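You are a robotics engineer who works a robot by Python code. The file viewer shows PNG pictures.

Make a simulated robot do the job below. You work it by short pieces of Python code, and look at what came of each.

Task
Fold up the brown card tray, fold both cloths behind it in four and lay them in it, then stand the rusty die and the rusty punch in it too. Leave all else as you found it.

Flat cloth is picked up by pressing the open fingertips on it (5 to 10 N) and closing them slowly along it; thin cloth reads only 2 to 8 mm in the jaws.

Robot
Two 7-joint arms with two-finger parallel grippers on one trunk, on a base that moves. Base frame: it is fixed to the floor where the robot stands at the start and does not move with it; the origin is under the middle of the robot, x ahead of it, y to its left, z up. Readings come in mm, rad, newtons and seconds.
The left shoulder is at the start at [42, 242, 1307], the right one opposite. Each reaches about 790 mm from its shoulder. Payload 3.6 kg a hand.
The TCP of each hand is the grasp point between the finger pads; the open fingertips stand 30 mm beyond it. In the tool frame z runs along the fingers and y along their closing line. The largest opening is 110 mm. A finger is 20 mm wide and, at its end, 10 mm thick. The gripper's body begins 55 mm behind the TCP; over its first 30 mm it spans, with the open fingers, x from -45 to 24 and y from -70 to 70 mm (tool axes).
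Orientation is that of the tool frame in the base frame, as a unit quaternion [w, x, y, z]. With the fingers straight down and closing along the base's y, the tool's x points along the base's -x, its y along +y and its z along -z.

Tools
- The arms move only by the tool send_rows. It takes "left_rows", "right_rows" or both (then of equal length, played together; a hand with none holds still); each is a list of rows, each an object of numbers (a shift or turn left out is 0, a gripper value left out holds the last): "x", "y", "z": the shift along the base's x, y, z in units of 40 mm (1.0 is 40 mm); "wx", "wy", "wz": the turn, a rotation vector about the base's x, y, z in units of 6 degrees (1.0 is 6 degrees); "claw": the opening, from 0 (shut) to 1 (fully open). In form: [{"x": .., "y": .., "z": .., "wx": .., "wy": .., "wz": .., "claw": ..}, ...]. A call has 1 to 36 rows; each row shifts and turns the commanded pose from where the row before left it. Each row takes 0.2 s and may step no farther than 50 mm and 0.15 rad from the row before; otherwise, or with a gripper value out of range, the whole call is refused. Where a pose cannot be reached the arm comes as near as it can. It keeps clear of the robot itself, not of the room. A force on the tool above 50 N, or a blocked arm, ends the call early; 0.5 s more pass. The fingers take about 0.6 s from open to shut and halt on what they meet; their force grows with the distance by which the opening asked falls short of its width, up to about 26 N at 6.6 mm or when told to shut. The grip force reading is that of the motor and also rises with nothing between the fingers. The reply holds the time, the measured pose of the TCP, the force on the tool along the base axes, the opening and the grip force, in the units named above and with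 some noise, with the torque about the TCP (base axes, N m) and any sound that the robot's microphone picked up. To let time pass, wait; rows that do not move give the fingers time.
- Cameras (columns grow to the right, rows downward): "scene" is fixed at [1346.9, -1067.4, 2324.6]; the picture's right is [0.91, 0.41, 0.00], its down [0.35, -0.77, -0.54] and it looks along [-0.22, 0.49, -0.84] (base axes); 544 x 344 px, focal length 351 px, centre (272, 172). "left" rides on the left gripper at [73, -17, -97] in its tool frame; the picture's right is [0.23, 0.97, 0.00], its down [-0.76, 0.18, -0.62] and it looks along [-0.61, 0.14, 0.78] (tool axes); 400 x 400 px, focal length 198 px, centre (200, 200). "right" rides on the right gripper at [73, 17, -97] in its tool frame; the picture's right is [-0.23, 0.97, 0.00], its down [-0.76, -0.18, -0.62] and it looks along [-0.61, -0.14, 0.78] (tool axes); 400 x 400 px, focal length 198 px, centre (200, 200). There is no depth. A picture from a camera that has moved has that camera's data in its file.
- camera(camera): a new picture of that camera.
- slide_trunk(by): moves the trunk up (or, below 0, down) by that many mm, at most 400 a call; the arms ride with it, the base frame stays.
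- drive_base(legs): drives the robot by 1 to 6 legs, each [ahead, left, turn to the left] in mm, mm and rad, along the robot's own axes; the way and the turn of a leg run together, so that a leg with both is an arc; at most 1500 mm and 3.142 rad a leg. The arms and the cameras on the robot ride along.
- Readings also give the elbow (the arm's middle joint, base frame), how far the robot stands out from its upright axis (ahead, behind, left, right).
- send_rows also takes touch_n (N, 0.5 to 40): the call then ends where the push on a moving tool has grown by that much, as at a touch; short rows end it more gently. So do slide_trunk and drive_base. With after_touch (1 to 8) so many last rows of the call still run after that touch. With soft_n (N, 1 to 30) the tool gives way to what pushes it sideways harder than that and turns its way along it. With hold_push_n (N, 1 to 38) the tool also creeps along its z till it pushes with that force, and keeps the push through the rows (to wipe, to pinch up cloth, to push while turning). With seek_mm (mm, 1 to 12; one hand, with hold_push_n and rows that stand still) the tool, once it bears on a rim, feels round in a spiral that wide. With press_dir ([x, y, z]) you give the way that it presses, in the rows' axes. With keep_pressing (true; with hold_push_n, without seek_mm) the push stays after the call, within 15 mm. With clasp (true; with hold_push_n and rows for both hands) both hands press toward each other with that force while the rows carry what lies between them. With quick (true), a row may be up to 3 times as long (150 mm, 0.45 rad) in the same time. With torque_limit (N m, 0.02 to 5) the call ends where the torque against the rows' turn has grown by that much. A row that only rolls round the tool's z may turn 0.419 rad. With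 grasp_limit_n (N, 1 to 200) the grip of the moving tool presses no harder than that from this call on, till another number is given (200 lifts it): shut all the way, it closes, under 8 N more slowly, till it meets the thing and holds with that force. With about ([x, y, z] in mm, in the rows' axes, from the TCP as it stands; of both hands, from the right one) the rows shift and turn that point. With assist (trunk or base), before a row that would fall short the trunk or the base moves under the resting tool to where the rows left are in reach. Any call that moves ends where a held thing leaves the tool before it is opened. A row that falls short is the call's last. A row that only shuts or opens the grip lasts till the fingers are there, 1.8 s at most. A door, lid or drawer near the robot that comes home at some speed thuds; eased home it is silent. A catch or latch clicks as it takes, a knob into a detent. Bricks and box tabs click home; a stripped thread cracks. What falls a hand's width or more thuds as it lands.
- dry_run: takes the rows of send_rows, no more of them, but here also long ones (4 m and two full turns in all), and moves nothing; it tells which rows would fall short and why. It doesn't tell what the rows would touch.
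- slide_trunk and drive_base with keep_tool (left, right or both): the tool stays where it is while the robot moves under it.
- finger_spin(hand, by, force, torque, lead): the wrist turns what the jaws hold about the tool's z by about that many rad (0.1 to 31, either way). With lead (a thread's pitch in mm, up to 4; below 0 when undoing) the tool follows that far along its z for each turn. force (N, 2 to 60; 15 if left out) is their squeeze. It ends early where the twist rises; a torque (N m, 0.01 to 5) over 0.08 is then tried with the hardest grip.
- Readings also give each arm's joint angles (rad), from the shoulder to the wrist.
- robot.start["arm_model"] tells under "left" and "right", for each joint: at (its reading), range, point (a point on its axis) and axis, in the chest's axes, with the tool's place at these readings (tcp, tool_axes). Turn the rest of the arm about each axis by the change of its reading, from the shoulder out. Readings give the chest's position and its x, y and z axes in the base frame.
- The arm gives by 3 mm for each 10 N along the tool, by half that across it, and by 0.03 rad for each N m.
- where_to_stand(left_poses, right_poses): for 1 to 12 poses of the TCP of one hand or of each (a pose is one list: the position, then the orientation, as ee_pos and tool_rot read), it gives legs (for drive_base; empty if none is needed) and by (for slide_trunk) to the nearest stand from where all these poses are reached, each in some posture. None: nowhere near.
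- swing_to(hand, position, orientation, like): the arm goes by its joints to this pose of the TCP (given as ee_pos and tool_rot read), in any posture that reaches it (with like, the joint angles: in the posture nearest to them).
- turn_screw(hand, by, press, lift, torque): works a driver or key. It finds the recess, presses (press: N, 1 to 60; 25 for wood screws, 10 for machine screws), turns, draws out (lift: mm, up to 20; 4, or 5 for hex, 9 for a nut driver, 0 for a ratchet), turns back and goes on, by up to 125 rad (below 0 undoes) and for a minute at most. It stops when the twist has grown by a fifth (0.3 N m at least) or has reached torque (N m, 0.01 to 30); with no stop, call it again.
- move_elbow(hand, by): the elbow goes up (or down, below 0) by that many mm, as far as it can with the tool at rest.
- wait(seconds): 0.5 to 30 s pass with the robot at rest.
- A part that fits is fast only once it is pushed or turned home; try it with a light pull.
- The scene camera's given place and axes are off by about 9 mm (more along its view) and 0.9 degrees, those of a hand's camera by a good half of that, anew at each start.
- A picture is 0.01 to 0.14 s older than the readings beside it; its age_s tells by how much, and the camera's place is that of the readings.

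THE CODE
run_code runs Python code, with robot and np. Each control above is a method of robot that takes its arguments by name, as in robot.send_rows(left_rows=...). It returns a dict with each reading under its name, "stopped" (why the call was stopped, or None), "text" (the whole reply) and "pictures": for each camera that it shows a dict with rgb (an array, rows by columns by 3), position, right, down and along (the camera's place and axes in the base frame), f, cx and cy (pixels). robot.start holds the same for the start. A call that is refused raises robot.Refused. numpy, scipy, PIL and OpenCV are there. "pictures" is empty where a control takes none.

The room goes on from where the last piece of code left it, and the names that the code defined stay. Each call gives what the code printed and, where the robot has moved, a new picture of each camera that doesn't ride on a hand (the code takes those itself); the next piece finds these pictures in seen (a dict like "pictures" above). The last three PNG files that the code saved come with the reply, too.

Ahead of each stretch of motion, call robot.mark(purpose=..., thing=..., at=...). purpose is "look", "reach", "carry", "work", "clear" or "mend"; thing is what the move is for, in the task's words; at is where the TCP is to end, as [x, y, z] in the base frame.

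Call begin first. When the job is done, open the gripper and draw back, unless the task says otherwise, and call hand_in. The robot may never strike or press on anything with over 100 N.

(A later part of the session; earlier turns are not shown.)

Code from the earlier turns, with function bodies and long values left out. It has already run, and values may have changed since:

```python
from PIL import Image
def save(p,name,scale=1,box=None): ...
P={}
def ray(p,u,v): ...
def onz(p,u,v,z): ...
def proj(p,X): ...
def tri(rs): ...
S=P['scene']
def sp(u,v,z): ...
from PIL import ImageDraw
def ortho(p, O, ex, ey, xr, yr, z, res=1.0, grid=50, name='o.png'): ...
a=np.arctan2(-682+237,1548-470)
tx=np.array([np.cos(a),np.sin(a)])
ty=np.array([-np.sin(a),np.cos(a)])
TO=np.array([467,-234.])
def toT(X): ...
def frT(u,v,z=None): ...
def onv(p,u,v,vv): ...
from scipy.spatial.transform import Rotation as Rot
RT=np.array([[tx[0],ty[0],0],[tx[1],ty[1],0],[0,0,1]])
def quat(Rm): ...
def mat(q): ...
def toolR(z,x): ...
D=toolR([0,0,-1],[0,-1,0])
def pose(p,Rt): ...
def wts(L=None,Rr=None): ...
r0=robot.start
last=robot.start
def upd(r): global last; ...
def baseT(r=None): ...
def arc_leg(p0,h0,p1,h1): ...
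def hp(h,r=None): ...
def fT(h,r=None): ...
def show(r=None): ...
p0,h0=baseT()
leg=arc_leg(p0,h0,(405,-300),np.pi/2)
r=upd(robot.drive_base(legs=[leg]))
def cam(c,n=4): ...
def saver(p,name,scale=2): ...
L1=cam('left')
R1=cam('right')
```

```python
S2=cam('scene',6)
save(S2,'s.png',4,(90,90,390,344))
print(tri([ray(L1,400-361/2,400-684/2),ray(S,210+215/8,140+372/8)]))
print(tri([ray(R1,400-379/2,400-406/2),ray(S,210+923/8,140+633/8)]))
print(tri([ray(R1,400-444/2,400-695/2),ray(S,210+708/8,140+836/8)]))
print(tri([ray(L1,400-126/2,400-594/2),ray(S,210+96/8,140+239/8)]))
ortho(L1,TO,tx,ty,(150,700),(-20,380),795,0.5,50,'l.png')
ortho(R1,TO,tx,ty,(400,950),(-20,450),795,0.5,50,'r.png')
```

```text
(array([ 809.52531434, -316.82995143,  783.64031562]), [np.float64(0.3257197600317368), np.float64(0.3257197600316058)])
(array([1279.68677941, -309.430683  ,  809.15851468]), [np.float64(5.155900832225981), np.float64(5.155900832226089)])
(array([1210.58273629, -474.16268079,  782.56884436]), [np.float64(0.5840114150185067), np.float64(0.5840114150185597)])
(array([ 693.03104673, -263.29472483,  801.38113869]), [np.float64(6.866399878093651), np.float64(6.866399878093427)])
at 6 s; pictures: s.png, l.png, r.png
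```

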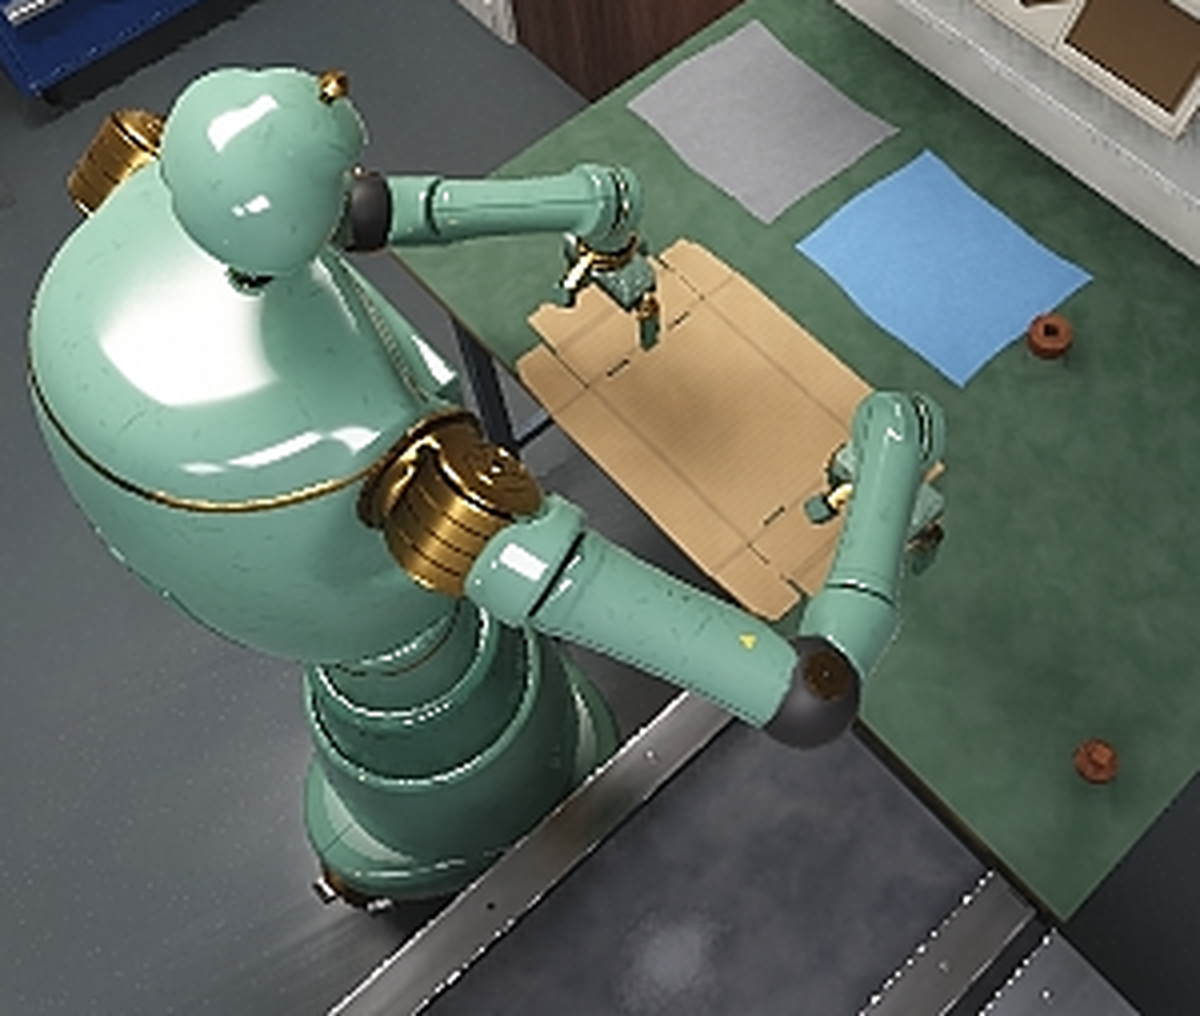

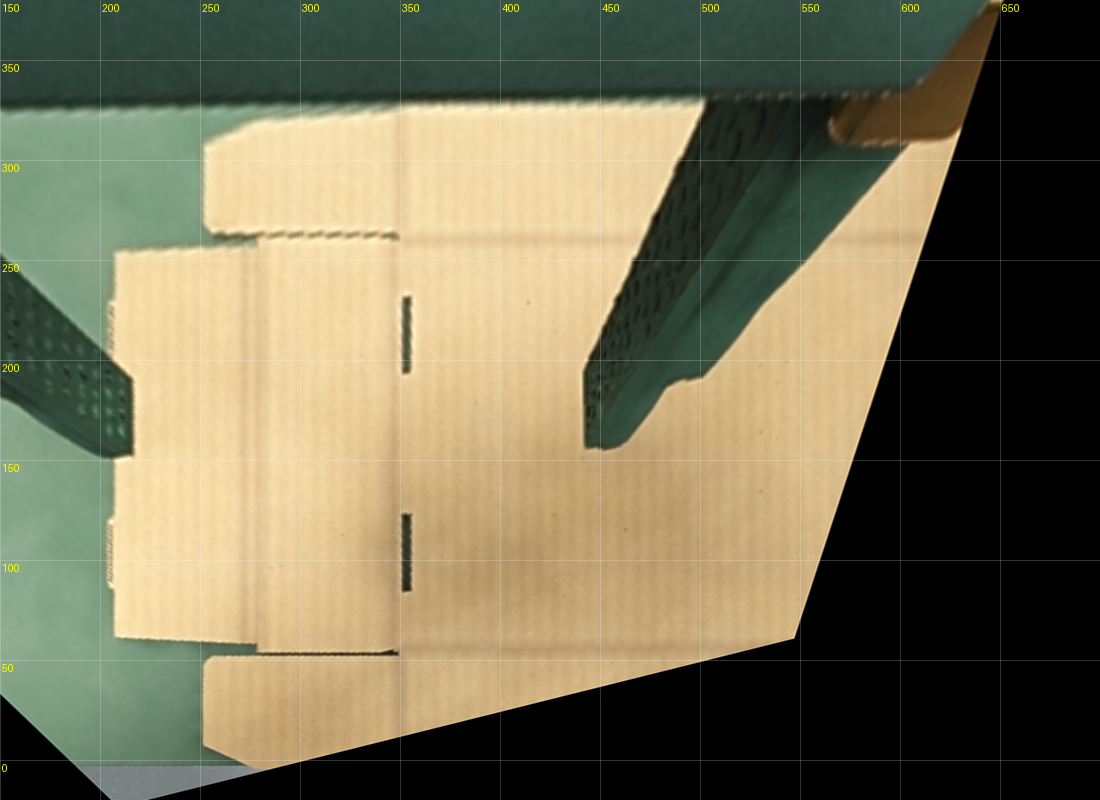

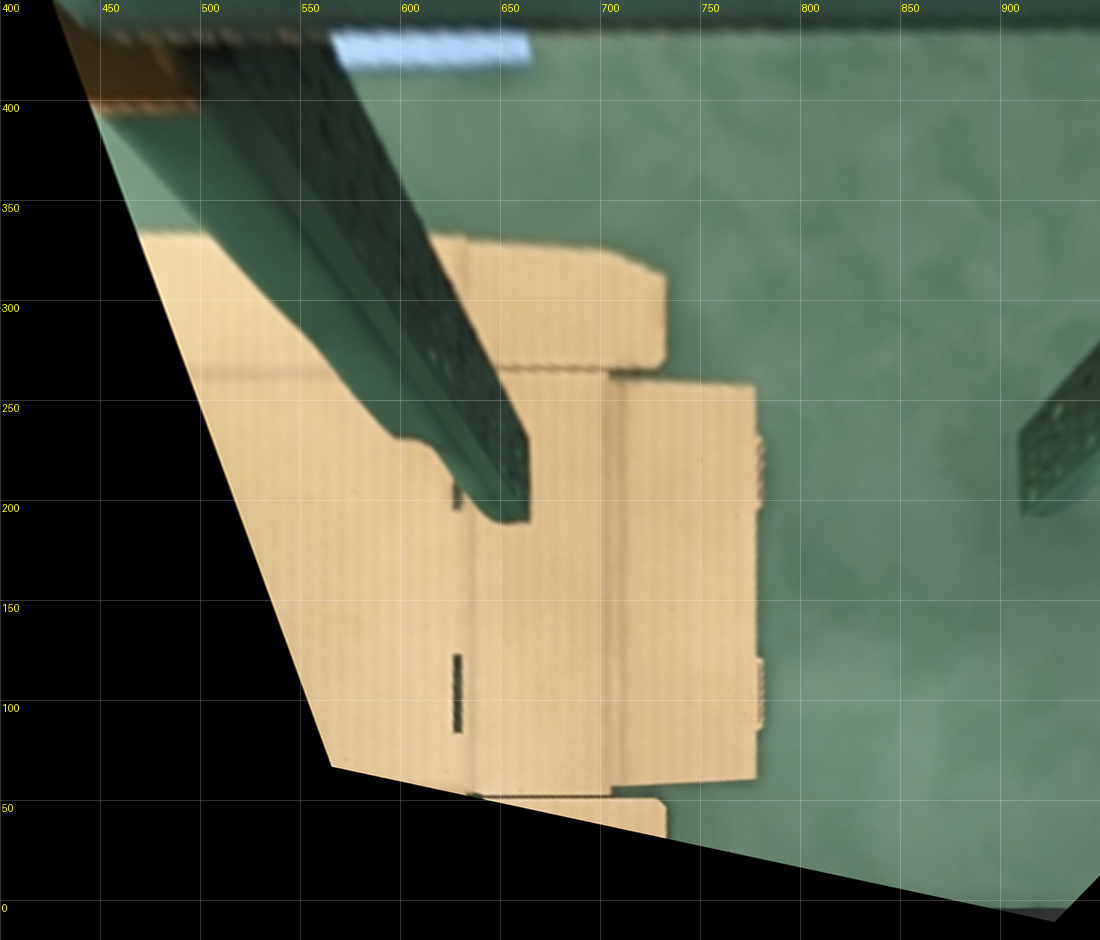

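```python
ortho(L1,TO,tx,ty,(180,600),(-20,330),812,0.4,25,'l.png')
ortho(R1,TO,tx,ty,(480,900),(-20,430),812,0.4,25,'r.png')
save(L1,'l2.png',6,(240,80,400,260))
```

```text
at 6 s; pictures: l.png, r.png, l2.png
```

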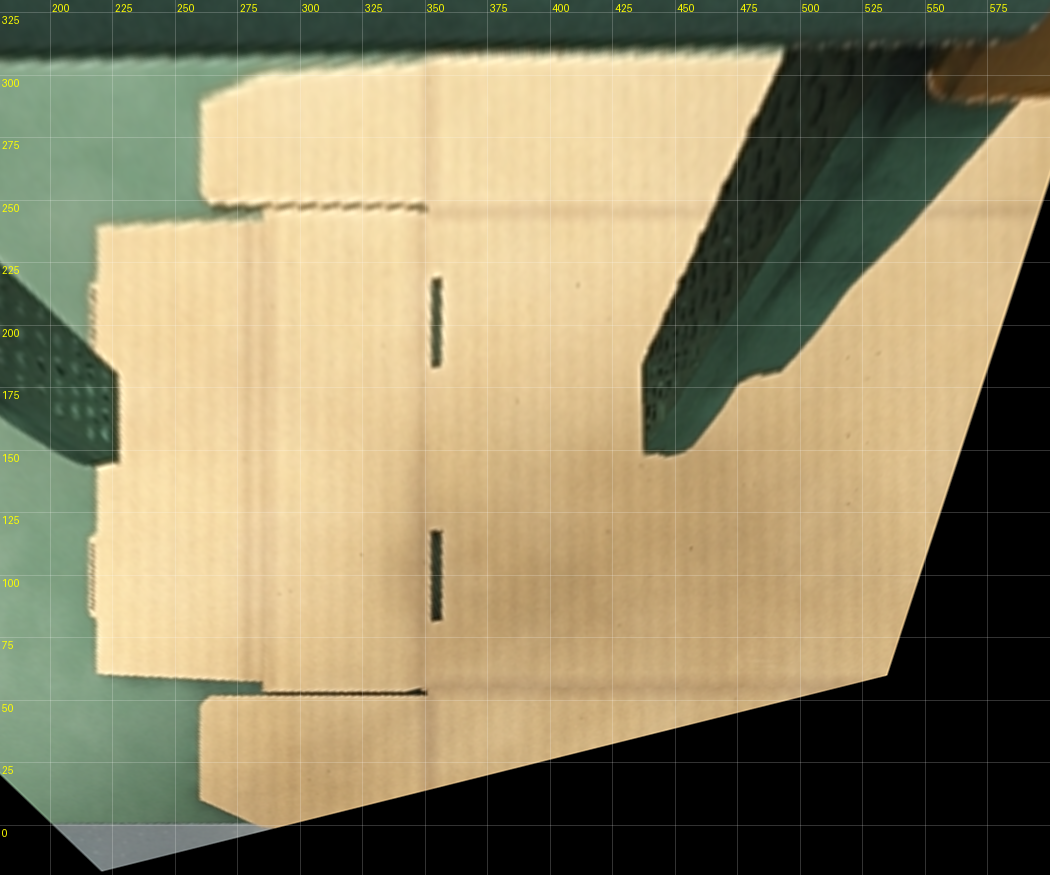

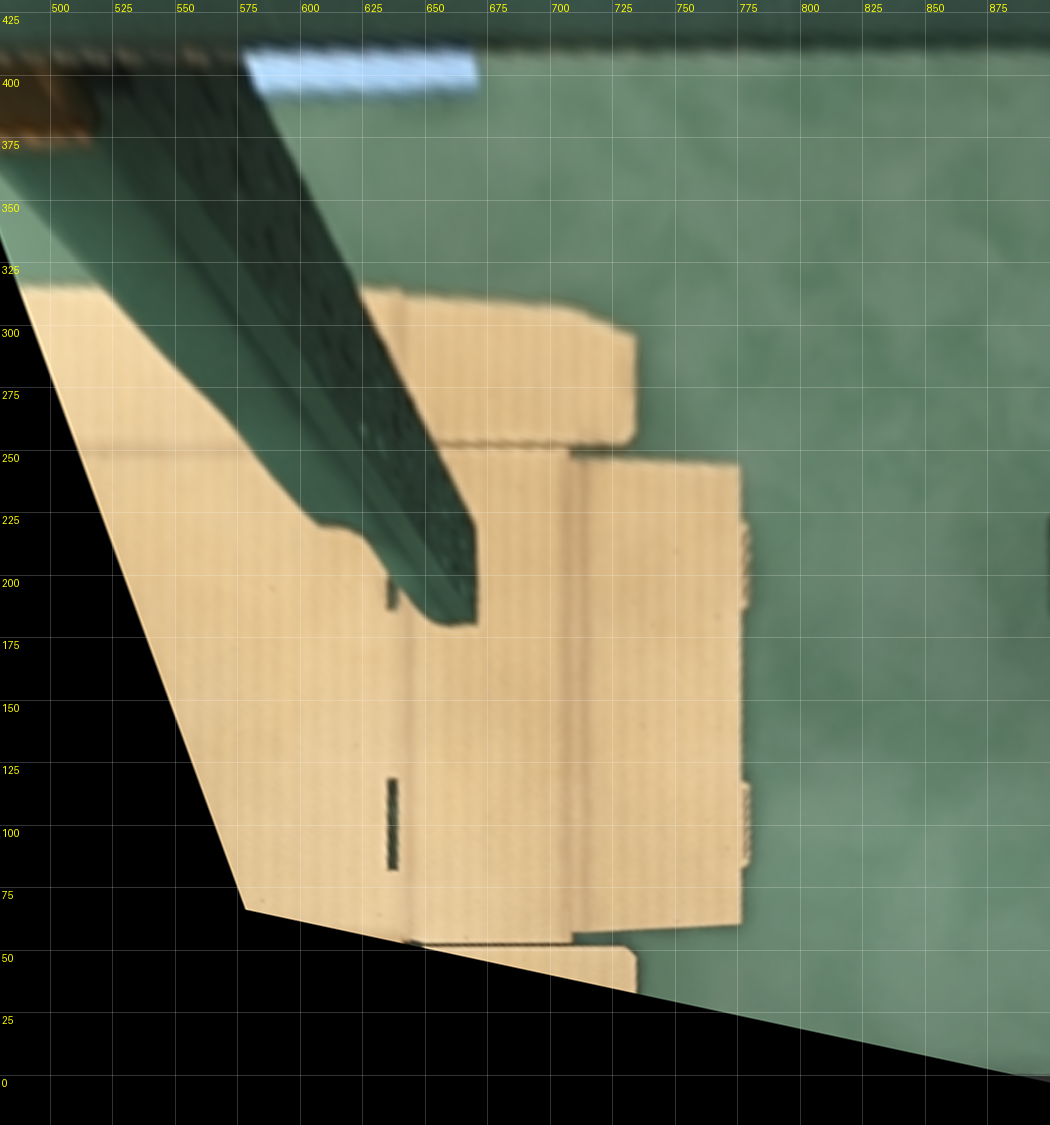

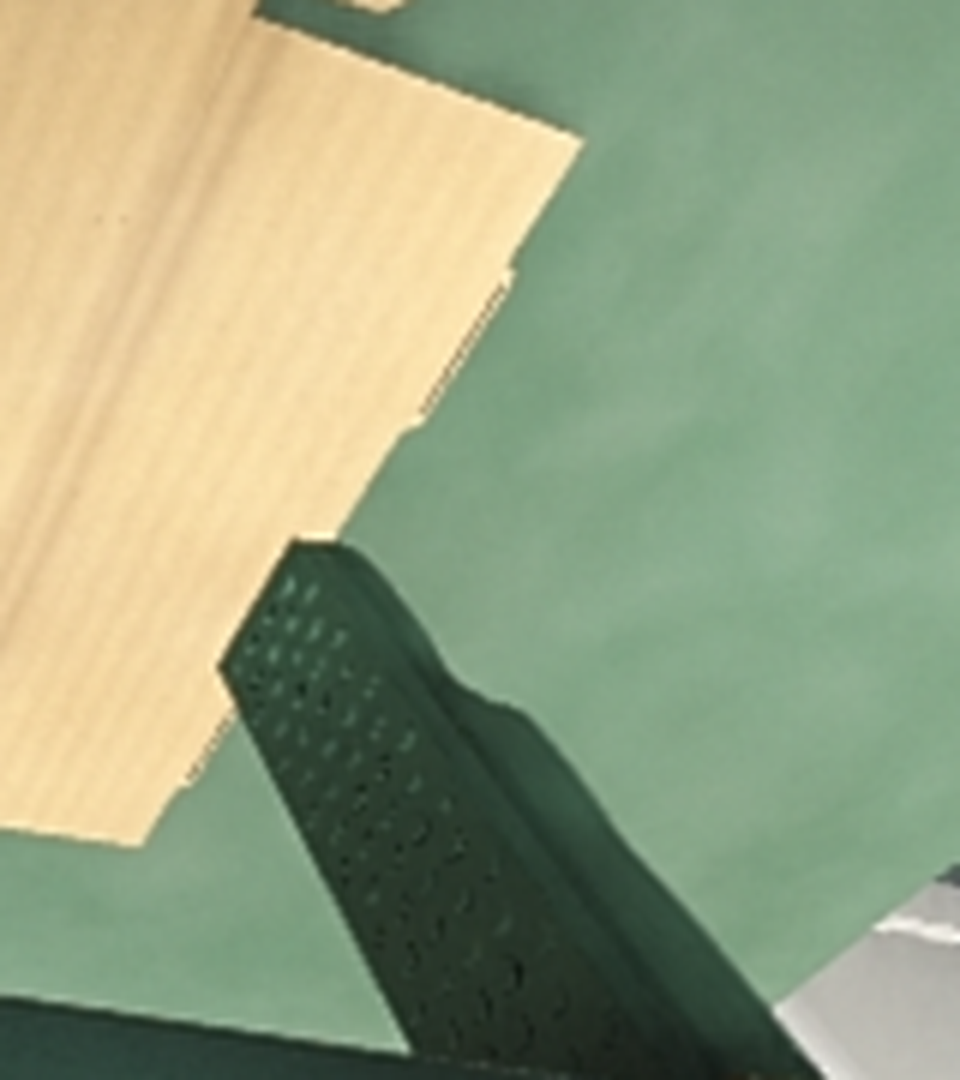

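```python
def zoomgrid(p,box,sc,name,pts=[]):
    im=Image.fromarray(np.clip(p['rgb'],0,255).astype(np.uint8)).crop(box);im=im.resize((im.width*sc,im.height*sc),Image.BICUBIC)
    dr=ImageDraw.Draw(im,'RGBA')
    for q in pts:
        x,y=(q[0]-box[0])*sc,(q[1]-box[1])*sc;dr.ellipse([x-3,y-3,x+3,y+3],outline=(255,0,0))
    if name: im.save(name)
    return im
for h,p in [('left',L1),('right',R1)]:
    T=np.array(last[h+'_ee_pos']);Rm=mat(last[h+'_tool_rot'])
    pts=[proj(p,T+Rm@np.array([sx*10,sy*55,30])) for sy in (-1,1) for sx in (1,-1)]
    print(h,np.round(pts,1), Rm.T@(p['position']-T))
    zoomgrid(p,(95,115,310,215),6,h+'.png',pts)
```

```text
left [[123.4 142.5]
 [123.6 168.2]
 [274.6 174.8]
 [263.3 195.5]] [ 72.88629192 -17.06166237 -97.60916006]
right [[124.7 174.1]
 [136.  194.8]
 [274.7 142.3]
 [274.6 167.8]] [ 72.97528622  17.82377083 -98.67234058]
at 6 s; pictures: left.png, right.png
```

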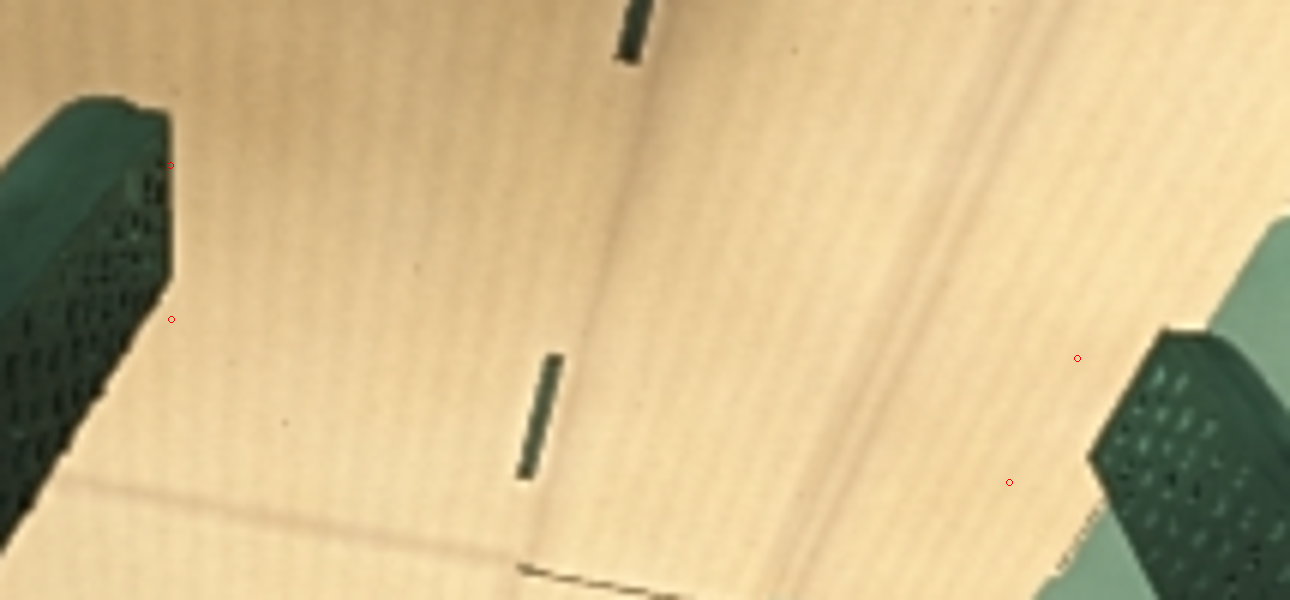

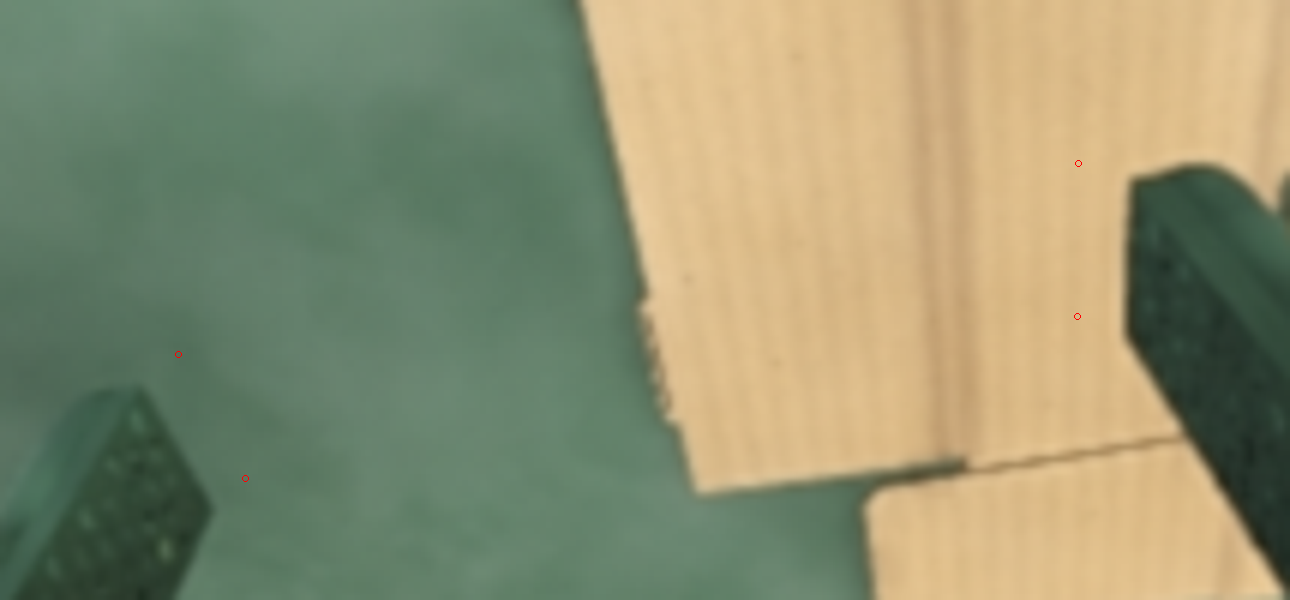

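```python
from scipy.spatial.transform import Slerp
cmd={}
def sync(h=None):
    for k in ([h] if h else ['left','right']):
        p,Rm=hp(k);c=cmd[k][2] if k in cmd else last[k+'_gripper_width']
        cmd[k]=(p,Rm,c)
sync()
def rv(Ra,Rb): return Rot.from_matrix(Rb@Ra.T).as_rotvec()
def rotm(ax,deg): return Rot.from_rotvec(np.array(ax,float)/np.linalg.norm(ax)*np.radians(deg)).as_matrix()
def lerp(A,B,s): return (A[0]+(B[0]-A[0])*s, Rot.from_rotvec(rv(A[1],B[1])*s).as_matrix()@A[1], A[2]+(B[2]-A[2])*s)
def W(p,Rm,c): return (np.array(p,float),Rm,float(c))
def Wt(tip,Rm,c,off=(0,0,30)): return (np.array(tip,float)-Rm@np.array(off,float),Rm,float(c))
def cost(A,B,step,rstep): return max(np.linalg.norm(B[0]-A[0])/step,np.linalg.norm(rv(A[1],B[1]))/rstep,abs(B[2]-A[2])/40)
def path(start,wps,step=30,rstep=0.12,n=None,ease=True):
    pts=[start]+list(wps)
    cs=np.array([max(cost(pts[i],pts[i+1],step,rstep),1e-6) for i in range(len(wps))]);cum=np.r_[0,np.cumsum(cs)]
    if n is None: n=max(1,int(np.ceil(cum[-1]+(1.5 if ease and cum[-1]>2 else 0))))
    w=np.ones(n)
    if ease and n>=4: w[0]=w[-1]=0.45; w[1]=w[-2]=0.85
    s=np.cumsum(w)/w.sum()*cum[-1];out=[]
    for x in s:
        i=min(np.searchsorted(cum,x-1e-9)-1,len(wps)-1);i=max(i,0)
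        out.append(lerp(pts[i],pts[i+1],min(1,(x-cum[i])/cs[i])))
    return out
def torows(start,seq):
    rows=[];A=start
    for B in seq:
        d=RT@(B[0]-A[0])/40;w=RT@rv(A[1],B[1])/np.radians(6)
        r=dict(x=float(d[0]),y=float(d[1]),z=float(d[2]),wx=float(w[0]),wy=float(w[1]),wz=float(w[2]))
        if abs(B[2]-A[2])>1e-6: r['claw']=float(np.clip(B[2]/110,0,1))
        rows.append(r);A=B
    return rows
def plan(left=None,right=None,step=30,rstep=0.12,ease=True,n=None):
    ws={h:w for h,w in (('left',left),('right',right)) if w}
    if n is None: n=max(len(path(cmd[h],w,step,rstep,None,ease)) for h,w in ws.items())
    return {h:path(cmd[h],w,step,rstep,n,ease) for h,w in ws.items()}
def play(seqs,quiet=False,**kw):
    n=len(next(iter(seqs.values())))
    for i in range(0,n,36):
        args={h+'_rows':torows(cmd[h],s[i:i+36]) for h,s in seqs.items()}
        r=upd(robot.send_rows(**args,**kw))
        for h,s in seqs.items(): cmd[h]=s[i:i+36][-1]
        if r['stopped'] or kw.get('hold_push_n') or kw.get('soft_n') or kw.get('assist'):
            for h in seqs: sync(h)
        if r['stopped']: break
    if not quiet:
        show()
        for h in seqs: print('   err',h,(hp(h)[0]-seqs[h][-1][0]).round(1),np.degrees(rv(seqs[h][-1][1],hp(h)[1])).round(1))
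    return r
def go(left=None,right=None,step=30,rstep=0.12,ease=True,n=None,quiet=False,**kw):
    return play(plan(left,right,step,rstep,ease,n),quiet,**kw)
def dry(left=None,right=None):
    args={h+'_rows':torows(cmd[h],w) for h,w in (('left',left),('right',right)) if w}
    r=robot.dry_run(**args);print(r['text']);return r
def mark(p,thing,at): robot.mark(purpose=p,thing=thing,at=[float(v) for v in frT(*at)])
U,V,Z=np.eye(3)
RLh=rotm(V,-30)@toolR([0,0,-1],[-1,0,0]); print(RLh[:,2],RLh[:,0])
RRv=toolR([0,0,-1],[1,0,0])
RRn=rotm(U,20)@RRv; print(RRn[:,2],RRn[:,1])
RRf=rotm(U,-5)@RRv
dry(left=[Wt((500,150,810),RLh,60)],right=[Wt((580,-10,810),RRn,110,(0,55,30)),Wt((580,100,850),RRn,110,(0,55,30)),Wt((580,320,810),RRf,110,(0,-55,30))])
```

```text
[ 0.5        0.        -0.8660254] [-0.8660254  0.        -0.5      ]
[ 0.          0.34202014 -0.93969262] [ 0.         -0.93969262 -0.34202014]
Traceback (most recent call last):
  File "code11", line 62, in <module>
    dry(left=[Wt((500,150,810),RLh,60)],right=[Wt((580,-10,810),RRn,110,(0,55,30)),Wt((580,100,850),RRn,110,(0,55,30)),Wt((580,320,810),RRf,110,(0,-55,30))])
    ~~~^^^^^^^^^^^^^^^^^^^^^^^^^^^^^^^^^^^^^^^^^^^^^^^^^^^^^^^^^^^^^^^^^^^^^^^^^^^^^^^^^^^^^^^^^^^^^^^^^^^^^^^^^^^^^^^^^^^^^^^^^^^^^^^^^^^^^^^^^^^^^^^^^^^^^^
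  File "code11", line 55, in dry
    r=robot.dry_run(**args);print(r['text']);return r
Refused: give rows for one hand, or as many for the one as for the other
at 6 s; pictures: none, as the robot has not moved
```

```python
dry(left=[Wt((500,150,810),RLh,60)])
dry(right=[Wt((580,-10,810),RRn,110,(0,55,30)),Wt((580,100,850),RRn,110,(0,55,30)),Wt((580,320,810),RRf,110,(0,-55,30))])
```

```text
every row is in reach
every row is in reach
at 6 s; pictures: scene
```

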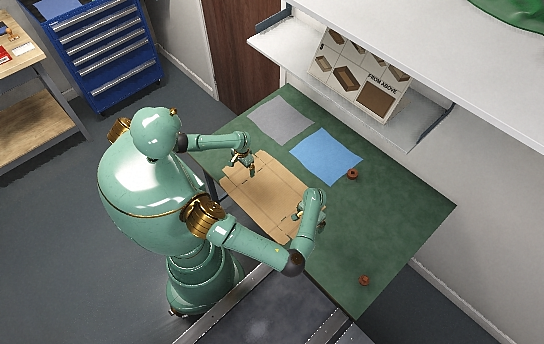

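```python
mark('reach','brown card tray',(485,150,840))
go(left=[Wt((500,150,832),RLh,60)],right=[Wt((580,-22,850),RRn,110,(0,55,30))])
go(left=[Wt((500,150,798),RLh,60)],step=3,ease=False,touch_n=3)
print(last['text'])
L2=cam('left');R2=cam('right');saver(L2,'l.png');saver(R2,'r.png')
```

```text
t 9.6 stopped None base [ 395. -291.] 90.4 chest [ 396. -270. 1308.]
  left tcp [485.5 149.5 857.2] tip [500.5 149.6 831.2] z [ 0.5   0.   -0.87] x [-0.87  0.   -0.5 ] F [-0.3 -0.9  0.3] w 60.0 gf 0.0
  right tcp [579.7  19.3 896.8] tip [579.5  29.7 868.6] z [-0.    0.34 -0.94] x [ 1.  0. -0.] F [0.5 0.1 0. ] w 110.0 gf 0.1
  > left joints allow a turn about the tool's z of: [2.618, -3.142]
  > right joints allow a turn about the tool's z of: [3.84, -4.014]
   err left [ 0.5 -0.5 -0.8] [ 0.3 -0.1  0.1]
   err right [-0.3 -0.1 -0.2] [0.1 0.2 0.1]
t 12.2 stopped stopped in row 11 (left hand): the force on the tool changed by as much as was asked; the commanded pose now lies on the row's line, as far along as the tool got base [ 395. -291.] 90.4 chest [ 396. -270. 1308.]
  left tcp [485.4 150.4 833.3] tip [500.5 150.5 807.4] z [ 0.5   0.   -0.86] x [-0.86 -0.   -0.5 ] F [-0.4 -0.9  1.8] w 60.0 gf 0.1
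  right tcp [580.1  19.4 896.9] tip [580.   29.7 868.7] z [-0.    0.34 -0.94] x [ 1. -0. -0.] F [0.5 0.3 0.3] w 110.0 gf 0.1
  > left joints allow a turn about the tool's z of: [2.443, -3.142]
  > stopped in row 11 (left hand): the force on the tool changed by as much as was asked; the commanded pose now lies on the row's line, as far along as the tool got
   err left [0.4 0.4 9.3] [ 0.1 -0.2  0.1]
t: 12.2
left_ee_pos: [973.1, -280.2, 833.3]
left_tool_rot: [0.256, 0.187, 0.947, -0.05]
left_force: [-0.7, -0.7, 1.8]
left_moment: [-0.03, 0.03, 0.01]
left_gripper_width: 60.0
left_grasp_force: 0.1
left_joint angles: [0.714, -0.054, -1.021, 0.96, 1.267, -1.22, -0.553]
left_elbow: [627.0, -356.1, 1070.0]
right_ee_pos: [1010.6, -437.4, 896.9]
right_tool_rot: [-0.172, 0.966, -0.192, 0.032]
right_force: [0.6, 0.1, 0.3]
right_moment: [-0.03, 0.07, 0.03]
right_gripper_width: 110.0
right_grasp_force: 0.1
right_joint angles: [0.574, 0.86, -1.337, 2.246, 0.867, -1.723, 0.326]
right_elbow: [1207.0, -681.0, 1115.1]
left joints allow a turn about the tool's z of: [2.443, -3.142]
trunk travel left (down, up): [-422.0, 341.0]
robot x, y, heading: [721.0, -653.5, 1.186]
stands out: [500.0, 310.0, 300.0, 530.0]
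chest position: [730.0, -634.9, 1308.3]
chest axes: [[0.3746, 0.9252, -0.0608], [-0.9269, 0.3753, 0.0], [0.0228, 0.0563, 0.9982]]
stopped in row 11 (left hand): the force on the tool changed by as much as was asked; the commanded pose now lies on the row's line, as far along as the tool got
at 12 s; pictures: scene, l.png, r.png
```

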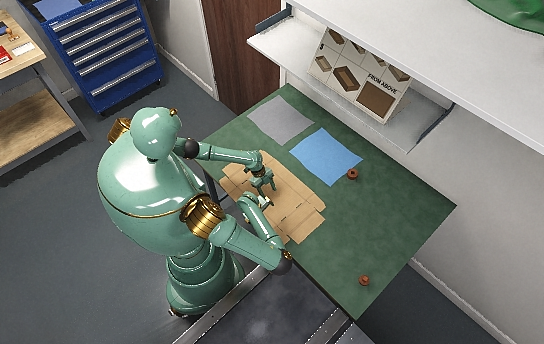

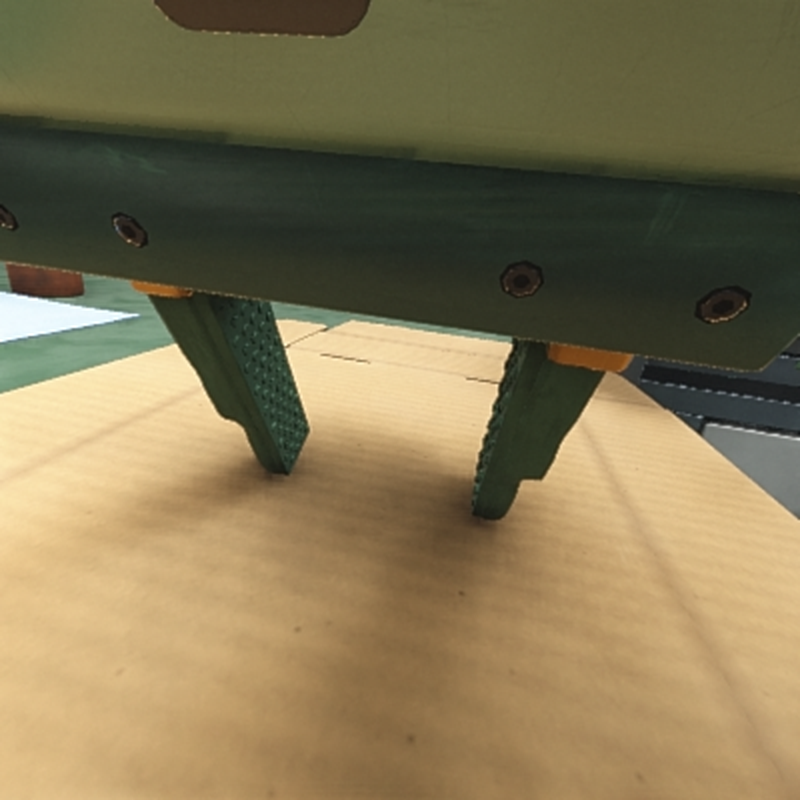

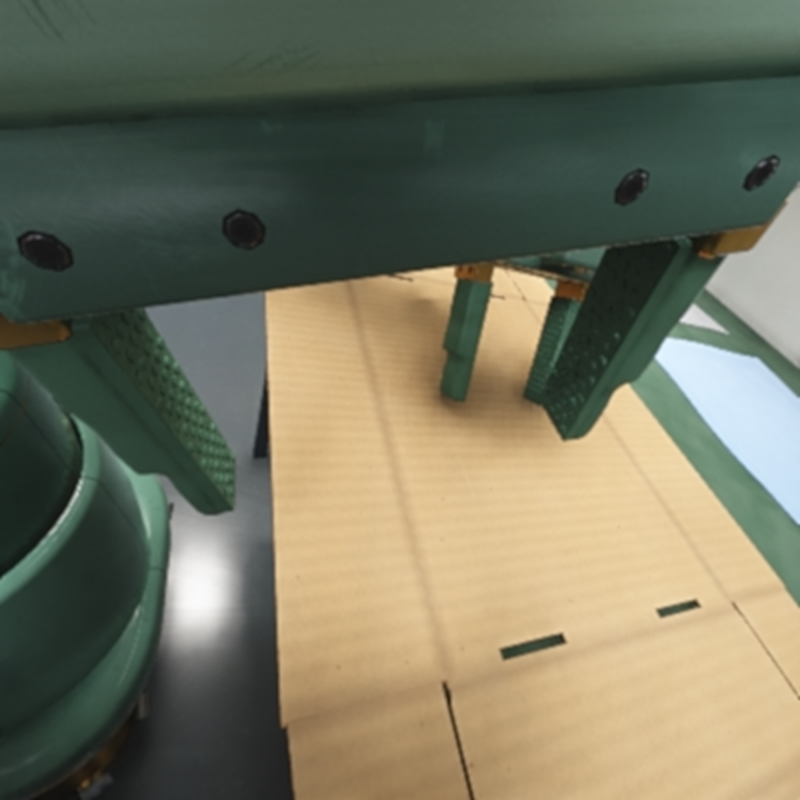

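```python
from scipy.optimize import least_squares
ZC=802.4
def px_from_ortho(p,u,v,z): return proj(p,frT(u,v,z))
def rp(x,y): return np.array([400-x/2,400-y/2])
# feature: (kind,su,sv)
obs=[]
for k,su,sv,u,v in [('s1',-1,-1,354.8,117.6),('s2',-1,-1,354.8,81.6),('s2',-1,1,354.8,218.8),('s1',-1,1,354.8,183.2),('w',-1,1,218.8,239.6),('w',-1,-1,218.4,60.4),('e',-1,-1,260,10.4),('e',-1,1,260.4,289.2)]:
    obs.append(('left',L1,(k,su,sv),px_from_ortho(L1,u,v,812)))
for k,su,sv,u,v in [('s1',1,-1,637.2,118.4),('s2',1,-1,637.2,82),('w',1,1,776.4,244),('w',1,-1,776.8,60.4),('e',1,1,734.4,296),('s1',1,1,637,186)]:
    obs.append(('right',R1,(k,su,sv),px_from_ortho(R1,u,v,812)))
for k,su,sv,x,y in [('s2',1,-1,502,654),('s1',1,-1,565,639),('s1',1,1,658,612),('s2',1,1,699,604)]:
    obs.append(('right',R2,(k,su,sv),rp(x,y)))
for k,su,sv,x,y in [('s2',1,1,321,355),('s1',1,1,370,362),('s1',1,-1,467,378)]:
    obs.append(('left',L2,(k,su,sv),rp(x,y)))
for k,su,sv,x,y in [('w',-1,-1,96,239),('w',-1,1,307,83),('w',1,1,923,633),('w',1,-1,708,836),('s2',-1,-1,254,351),('s1',-1,-1,298,320),('s1',-1,1,377,259),('s2',-1,1,419,226),('s2',1,-1,568,650),('s1',1,-1,609,614),('s1',1,1,689,545),('s2',1,1,734,507)]:
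    obs.append(('scene',S,(k,su,sv),np.array([210+x/8,140+y/8])))
camnom={'left':(np.array([73,-17,-97.]),None),'right':(np.array([73,17,-97.]),None)}
def camT(h,p,r):
    Rm=mat(r[h+'_tool_rot']);return dict(p,position=camnom[h][0],right=Rm.T@p['right'],down=Rm.T@p['down'],along=Rm.T@p['along'])
CT={'left':camT('left',P['left'],robot.start),'right':camT('right',P['right'],robot.start)}
fobs=[('left',(10,-55,30),(123.2,133.8)),('left',(-10,-55,30),(123.8,160.8)),('left',(10,55,30),(289,169.8)),('left',(-10,55,30),(276.3,191.2)),
('right',(10,-55,30),(118,179.3)),('right',(-10,-55,30),(130.7,200)),('right',(10,55,30),(283.5,144.8)),('right',(-10,55,30),(282.5,171.2)),
('left',(10,30,30),rp(287,474)),('left',(-10,30,30),rp(308,438)),('left',(10,-30,30),rp(474,516))]
def corr(p,e):
    M=np.column_stack([p['right'],p['down'],p['along']]);M2=M@Rot.from_rotvec(e[3:6]).as_matrix()
    return dict(p,position=p['position']+M@e[:3],right=M2[:,0],down=M2[:,1],along=M2[:,2])
idx={'left':0,'right':6,'scene':12}
def feat(x,k,su,sv):
    cu,cv,ya,s_u,s1,s2,wu,wv,eu,ev=x[18:28]
    d={'s1':(s_u,s1),'s2':(s_u,s2),'w':(wu,wv),'e':(eu,ev)}[k]
    du,dv=su*d[0],sv*d[1]
    return frT(cu+du*np.cos(ya)-dv*np.sin(ya),cv+du*np.sin(ya)+dv*np.cos(ya),ZC)
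def res(x):
    o=[]
    for c,p,f,px in obs:
        X=feat(x,*f)+(x[28:31] if c=='right' else 0)
        o+=list((proj(corr(p,x[idx[c]:idx[c]+6]),X)-px)/(0.4 if c=='scene' else 0.8))
    for c,X,px in fobs:
        X=np.array(X,float);X[2]+=x[31];X[0]*=x[32]
        o+=list((proj(corr(CT[c],x[idx[c]:idx[c]+6]),X)-px)/0.6)
    for c in idx:
        s=2 if c=='scene' else 1.1
        o+=list(x[idx[c]:idx[c]+3]/(np.array([3,3,6])*s))+list(x[idx[c]+3:idx[c]+6]/(0.006*s))
    o+=list(x[28:31]/3)+[x[31]/1.5,(x[32]-1)/0.05]
    return o
x0=np.r_[np.zeros(18),496,151,0,141,33,69,279,91,237,141,0,0,0,0,1]
sol=least_squares(res,x0);x=sol.x
np.set_printoptions(suppress=True,linewidth=160)
print(x[:18].reshape(3,6).round(4));print(x[18:].round(3));print(np.round(sol.fun,1))
CE={c:x[idx[c]:idx[c]+6].copy() for c in idx}
def C(c,n=4): return corr(cam(c,n),CE[c])
ortho(corr(R2,CE['right']),TO,tx,ty,(330,700),(-60,330),ZC,0.4,25,'r.png')
ortho(corr(R1,CE['right']),TO,tx,ty,(480,900),(-20,430),ZC,0.4,25,'r2.png')
```

```text
[[-5.6121  3.7821 12.092  -0.0017  0.0002  0.0071]
 [ 1.337  -2.2028 10.635   0.0051 -0.006   0.0025]
 [ 1.4851 -1.0835  2.0012  0.0069  0.0036  0.0083]]
[498.704 161.618  -0.009 141.68   33.368  69.383 280.052  90.994 237.631 141.527  -3.277  -3.332   1.025  -1.594   0.913]
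[ 0.2 -0.7  0.3 -0.3 -0.2 -0.3 -0.1 -0.3 -0.1  0.1  0.2  0.1  0.3  0.1 -0.4  0.1  0.2  0.4  0.2  0.6 -0.3 -0.   0.8 -0.5  0.2 -0.4 -0.   0.1  0.3 -0.3  0.3
  0.4 -0.2 -1.4 -0.4  0.3  0.6  0.7  0.3  0.   0.2  0.1 -0.8 -0.3 -0.7  0.4  0.1  1.1  0.1 -0.2  0.9  0.1  0.6 -0.5  0.3 -0.2  0.   0.3 -0.2 -0.1  0.5 -0.6
  0.1 -0.3 -1.   0.3 -0.2 -0.3 -0.6 -0.7  0.4 -1.1  1.  -1.4  0.9  1.3 -0.7  0.4 -0.7 -0.   0.  -1.4 -2.5 -2.  -1.7  5.2  2.7  0.8 -1.7  1.1  1.8 -0.3  0.
  1.1  0.4 -0.7  1.6  0.8 -0.9  0.4  0.2 -0.2  0.2  0.6  0.3  0.7 -1.1 -1.1  0.3 -1.1 -1.7]
at 12 s; pictures: r.png, r2.png
```

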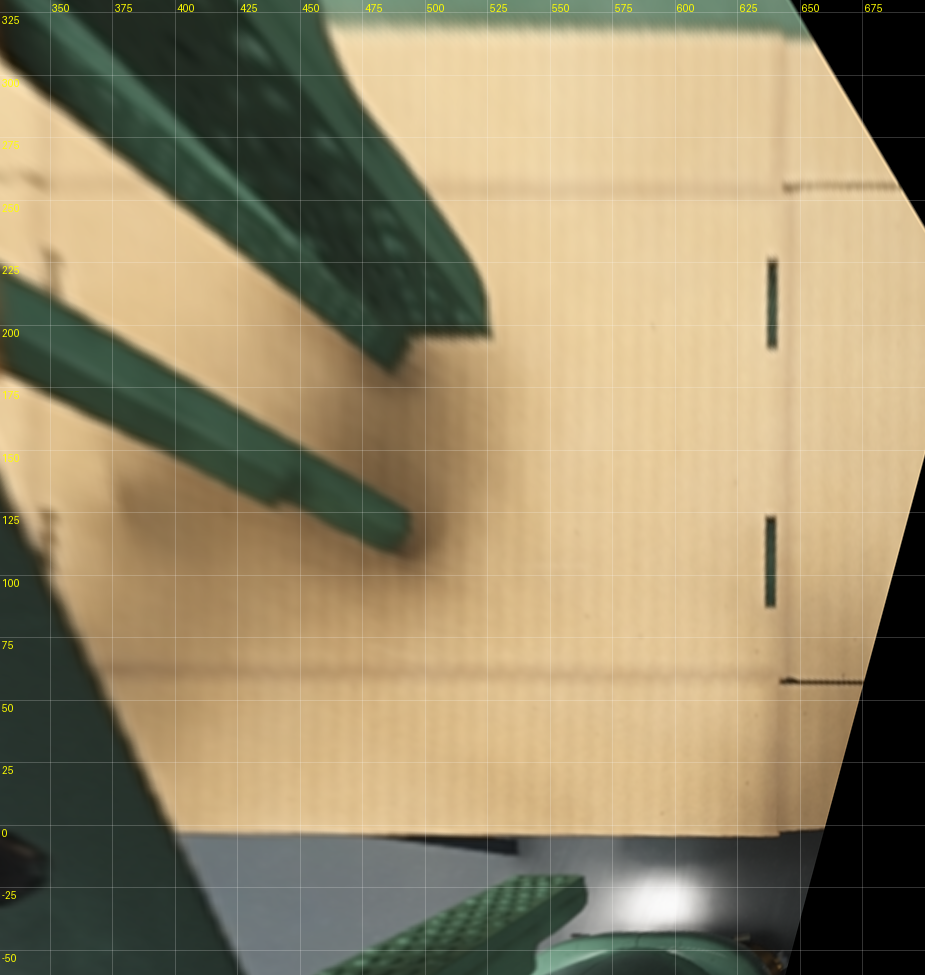

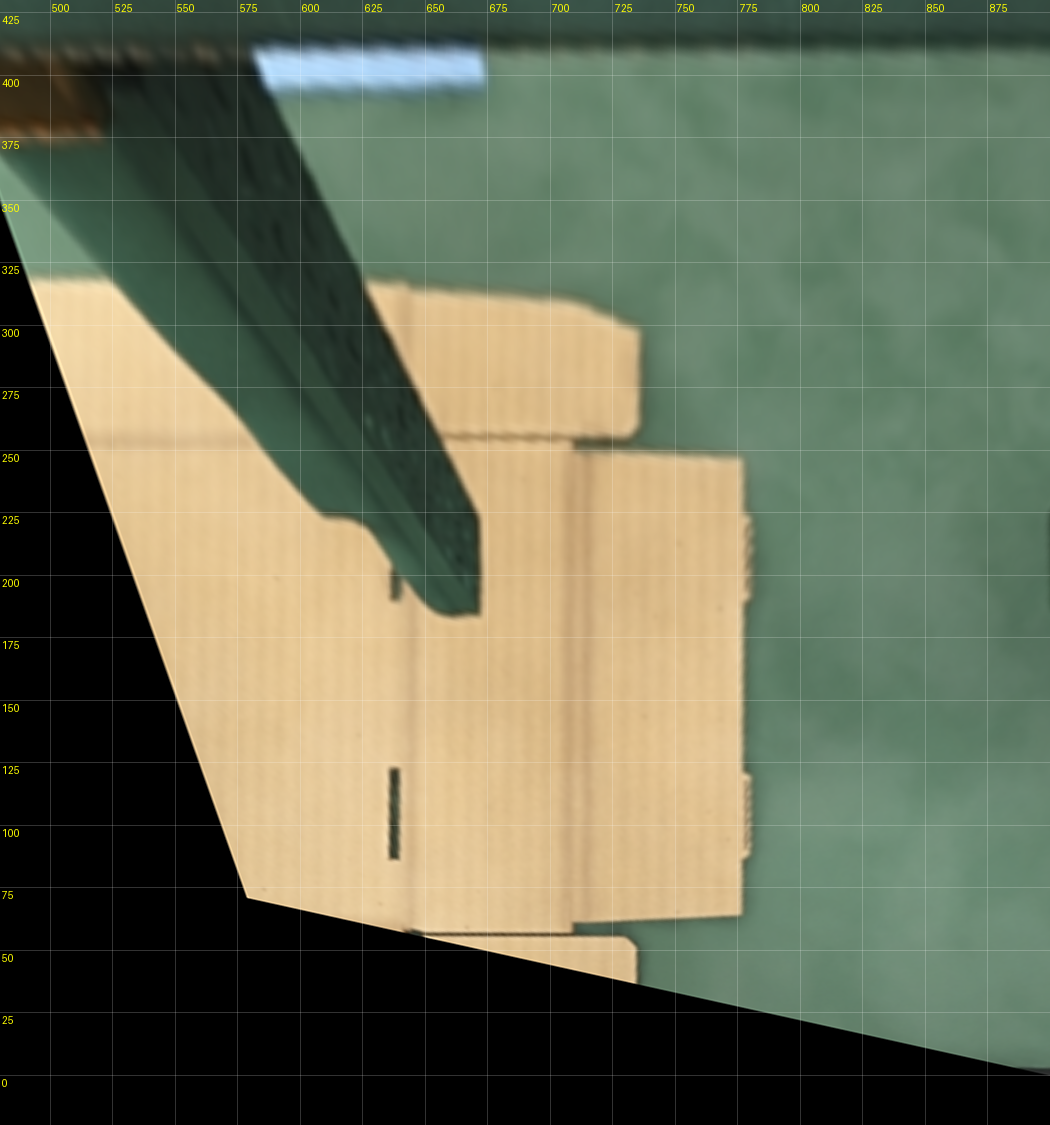

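```python
def press(h,N,d=(0,0,-1),n=3,keep=True,quiet=False):
    kw={h+'_rows':[dict(x=0)]*n}
    r=upd(robot.send_rows(**kw,hold_push_n=N,press_dir=[float(v) for v in RT@np.array(d,float)],keep_pressing=keep));sync(h)
    if not quiet: show()
    return r
mark('work','brown card tray',(485,150,832))
press('left',18)
ON=(0,55,30)
mark('reach','brown card tray near wall',Wt((580,-1,793),RRn,110,ON)[0])
go(right=[Wt((580,-16,812),RRn,110,ON),Wt((580,-10,793),RRn,110,ON)],step=20,quiet=True)
go(right=[Wt((580,2,793),RRn,110,ON)],step=1.5,ease=False,touch_n=2)
def tipof(h,off): 
    p,Rm=hp(h);return p+Rm@np.array(off,float)
print(tipof('right',ON))
R3=C('right');saver(R3,'r.png')
```

```text
t 13.1 stopped None base [ 395. -291.] 90.4 chest [ 395. -272. 1309.]
  left tcp [485.1 150.2 832.9] tip [500.4 150.2 807.1] z [ 0.51  0.   -0.86] x [-0.86 -0.   -0.51] F [-2.  -0.6 19.3] w 59.7 gf 0.0
  right tcp [579.7  18.5 896.9] tip [579.6  28.8 868.7] z [-0.    0.34 -0.94] x [ 1. -0. -0.] F [0.4 0.3 0. ] w 110.0 gf 0.0
  > left joints allow a turn about the tool's z of: [2.443, -3.142]
t 17.4 stopped stopped in row 8 (right hand): the force on the tool changed by as much as was asked; the commanded pose now lies on the row's line, as far along as the tool got base [ 395. -291.] 90.4 chest [ 396. -271. 1308.]
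  left tcp [485.3 150.2 832.9] tip [500.5 150.2 807. ] z [ 0.51  0.   -0.86] x [-0.86 -0.   -0.51] F [-2.3 -2.3 17.3] w 59.7 gf 0.1
  right tcp [580.2  39.7 840.3] tip [580.1  50.  812.1] z [-0.    0.34 -0.94] x [ 1. -0. -0.] F [ 0.5  0.5 -0.4] w 110.0 gf 0.1
  > right joints allow a turn about the tool's z of: [3.84, -4.014]
  > stopped in row 8 (right hand): the force on the tool changed by as much as was asked; the commanded pose now lies on the row's line, as far along as the tool got
   err right [ 0.2 -3.8  0.3] [ 0.2  0.1 -0. ]
[580.02844653  -1.61472174 793.17856515]
at 17 s; pictures: scene, r.png
```

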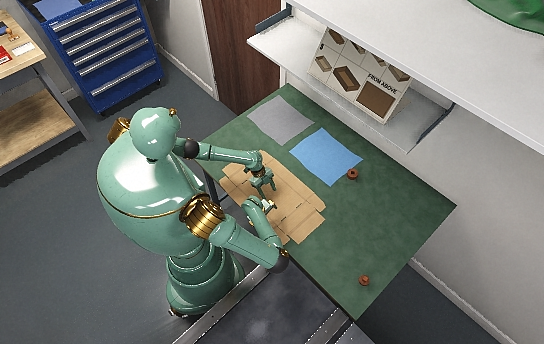

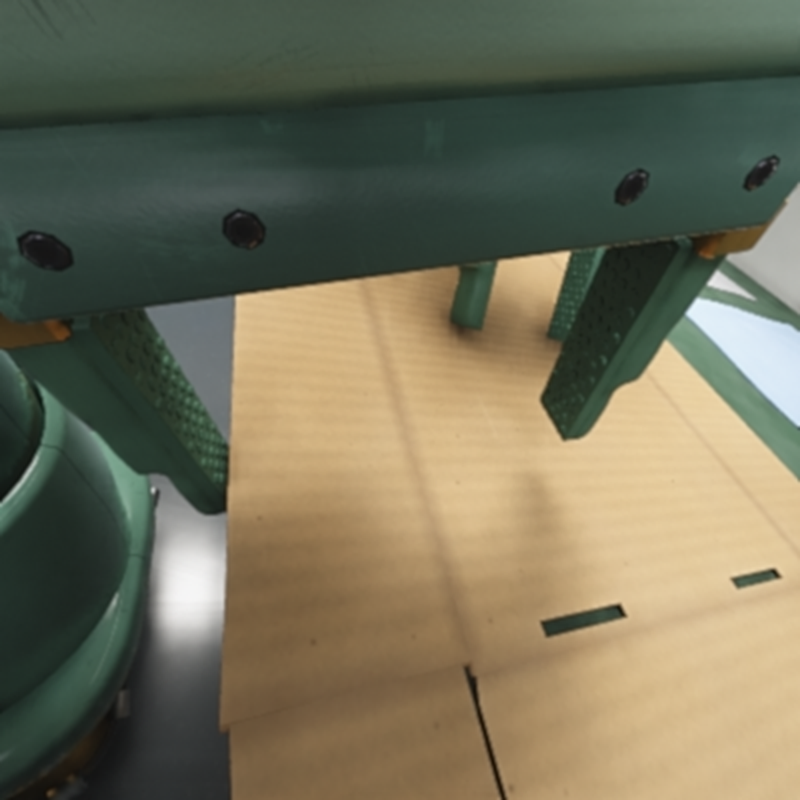

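```python
ZH=ZC-0.8
def nearP(phi,pre=1.2):
    f=np.radians(phi);d=np.array([0,np.sin(np.radians(20)),-np.cos(np.radians(20))])
    if phi<=70:
        s=7.5+np.interp(phi,[35,70],[0,4.5])
        E=np.array([580,61-64.5*np.cos(f),ZH+64.5*np.sin(f)])+1.0*np.array([0,-np.sin(f),-np.cos(f)])
        return E+s*d+pre*np.array([0,np.cos(np.radians(20)),np.sin(np.radians(20))])
    return np.array([580,61-52.5*np.cos(f)-np.sin(f)*0.5,ZH+52.5*np.sin(f)-np.cos(f)*0.5])
print([nearP(f).round(1) for f in (0,10,35,70,71,90,120)])
mark('work','brown card tray near wall',Wt(nearP(120),RRn,110,ON)[0])
go(right=[Wt(nearP(f),RRn,110,ON) for f in range(0,41,5)],step=6)
R3=C('right');saver(R3,'r.png');saver(C('left'),'l.png')
```

```text
[array([580. ,   0.2, 794. ]), array([580. ,   1. , 805.2]), array([580. ,  11.3, 831.1]), array([580. ,  43.2, 851. ]), array([580. ,  43.4, 851.1]), array([580. ,  60.5, 854.1]), array([580. ,  86.8, 847.3])]
t 19.7 stopped None base [ 395. -291.] 90.4 chest [ 396. -272. 1308.]
  left tcp [485.7 151.  832.9] tip [500.9 151.1 807. ] z [ 0.5   0.   -0.86] x [-0.86 -0.   -0.5 ] F [-3.8 -0.5 18.6] w 59.5 gf 0.1
  right tcp [581.1  53.7 880.4] tip [581.1  63.7 852.1] z [ 0.    0.33 -0.94] x [1. 0. 0.] F [ 2.2 -5.8 -3.3] w 110.0 gf 0.1
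  > right joints allow a turn about the tool's z of: [3.84, -3.84]
   err right [ 1.1 -2.6 -1.7] [-0.5 -0.2  0.2]
at 20 s; pictures: scene, r.png, l.png
```

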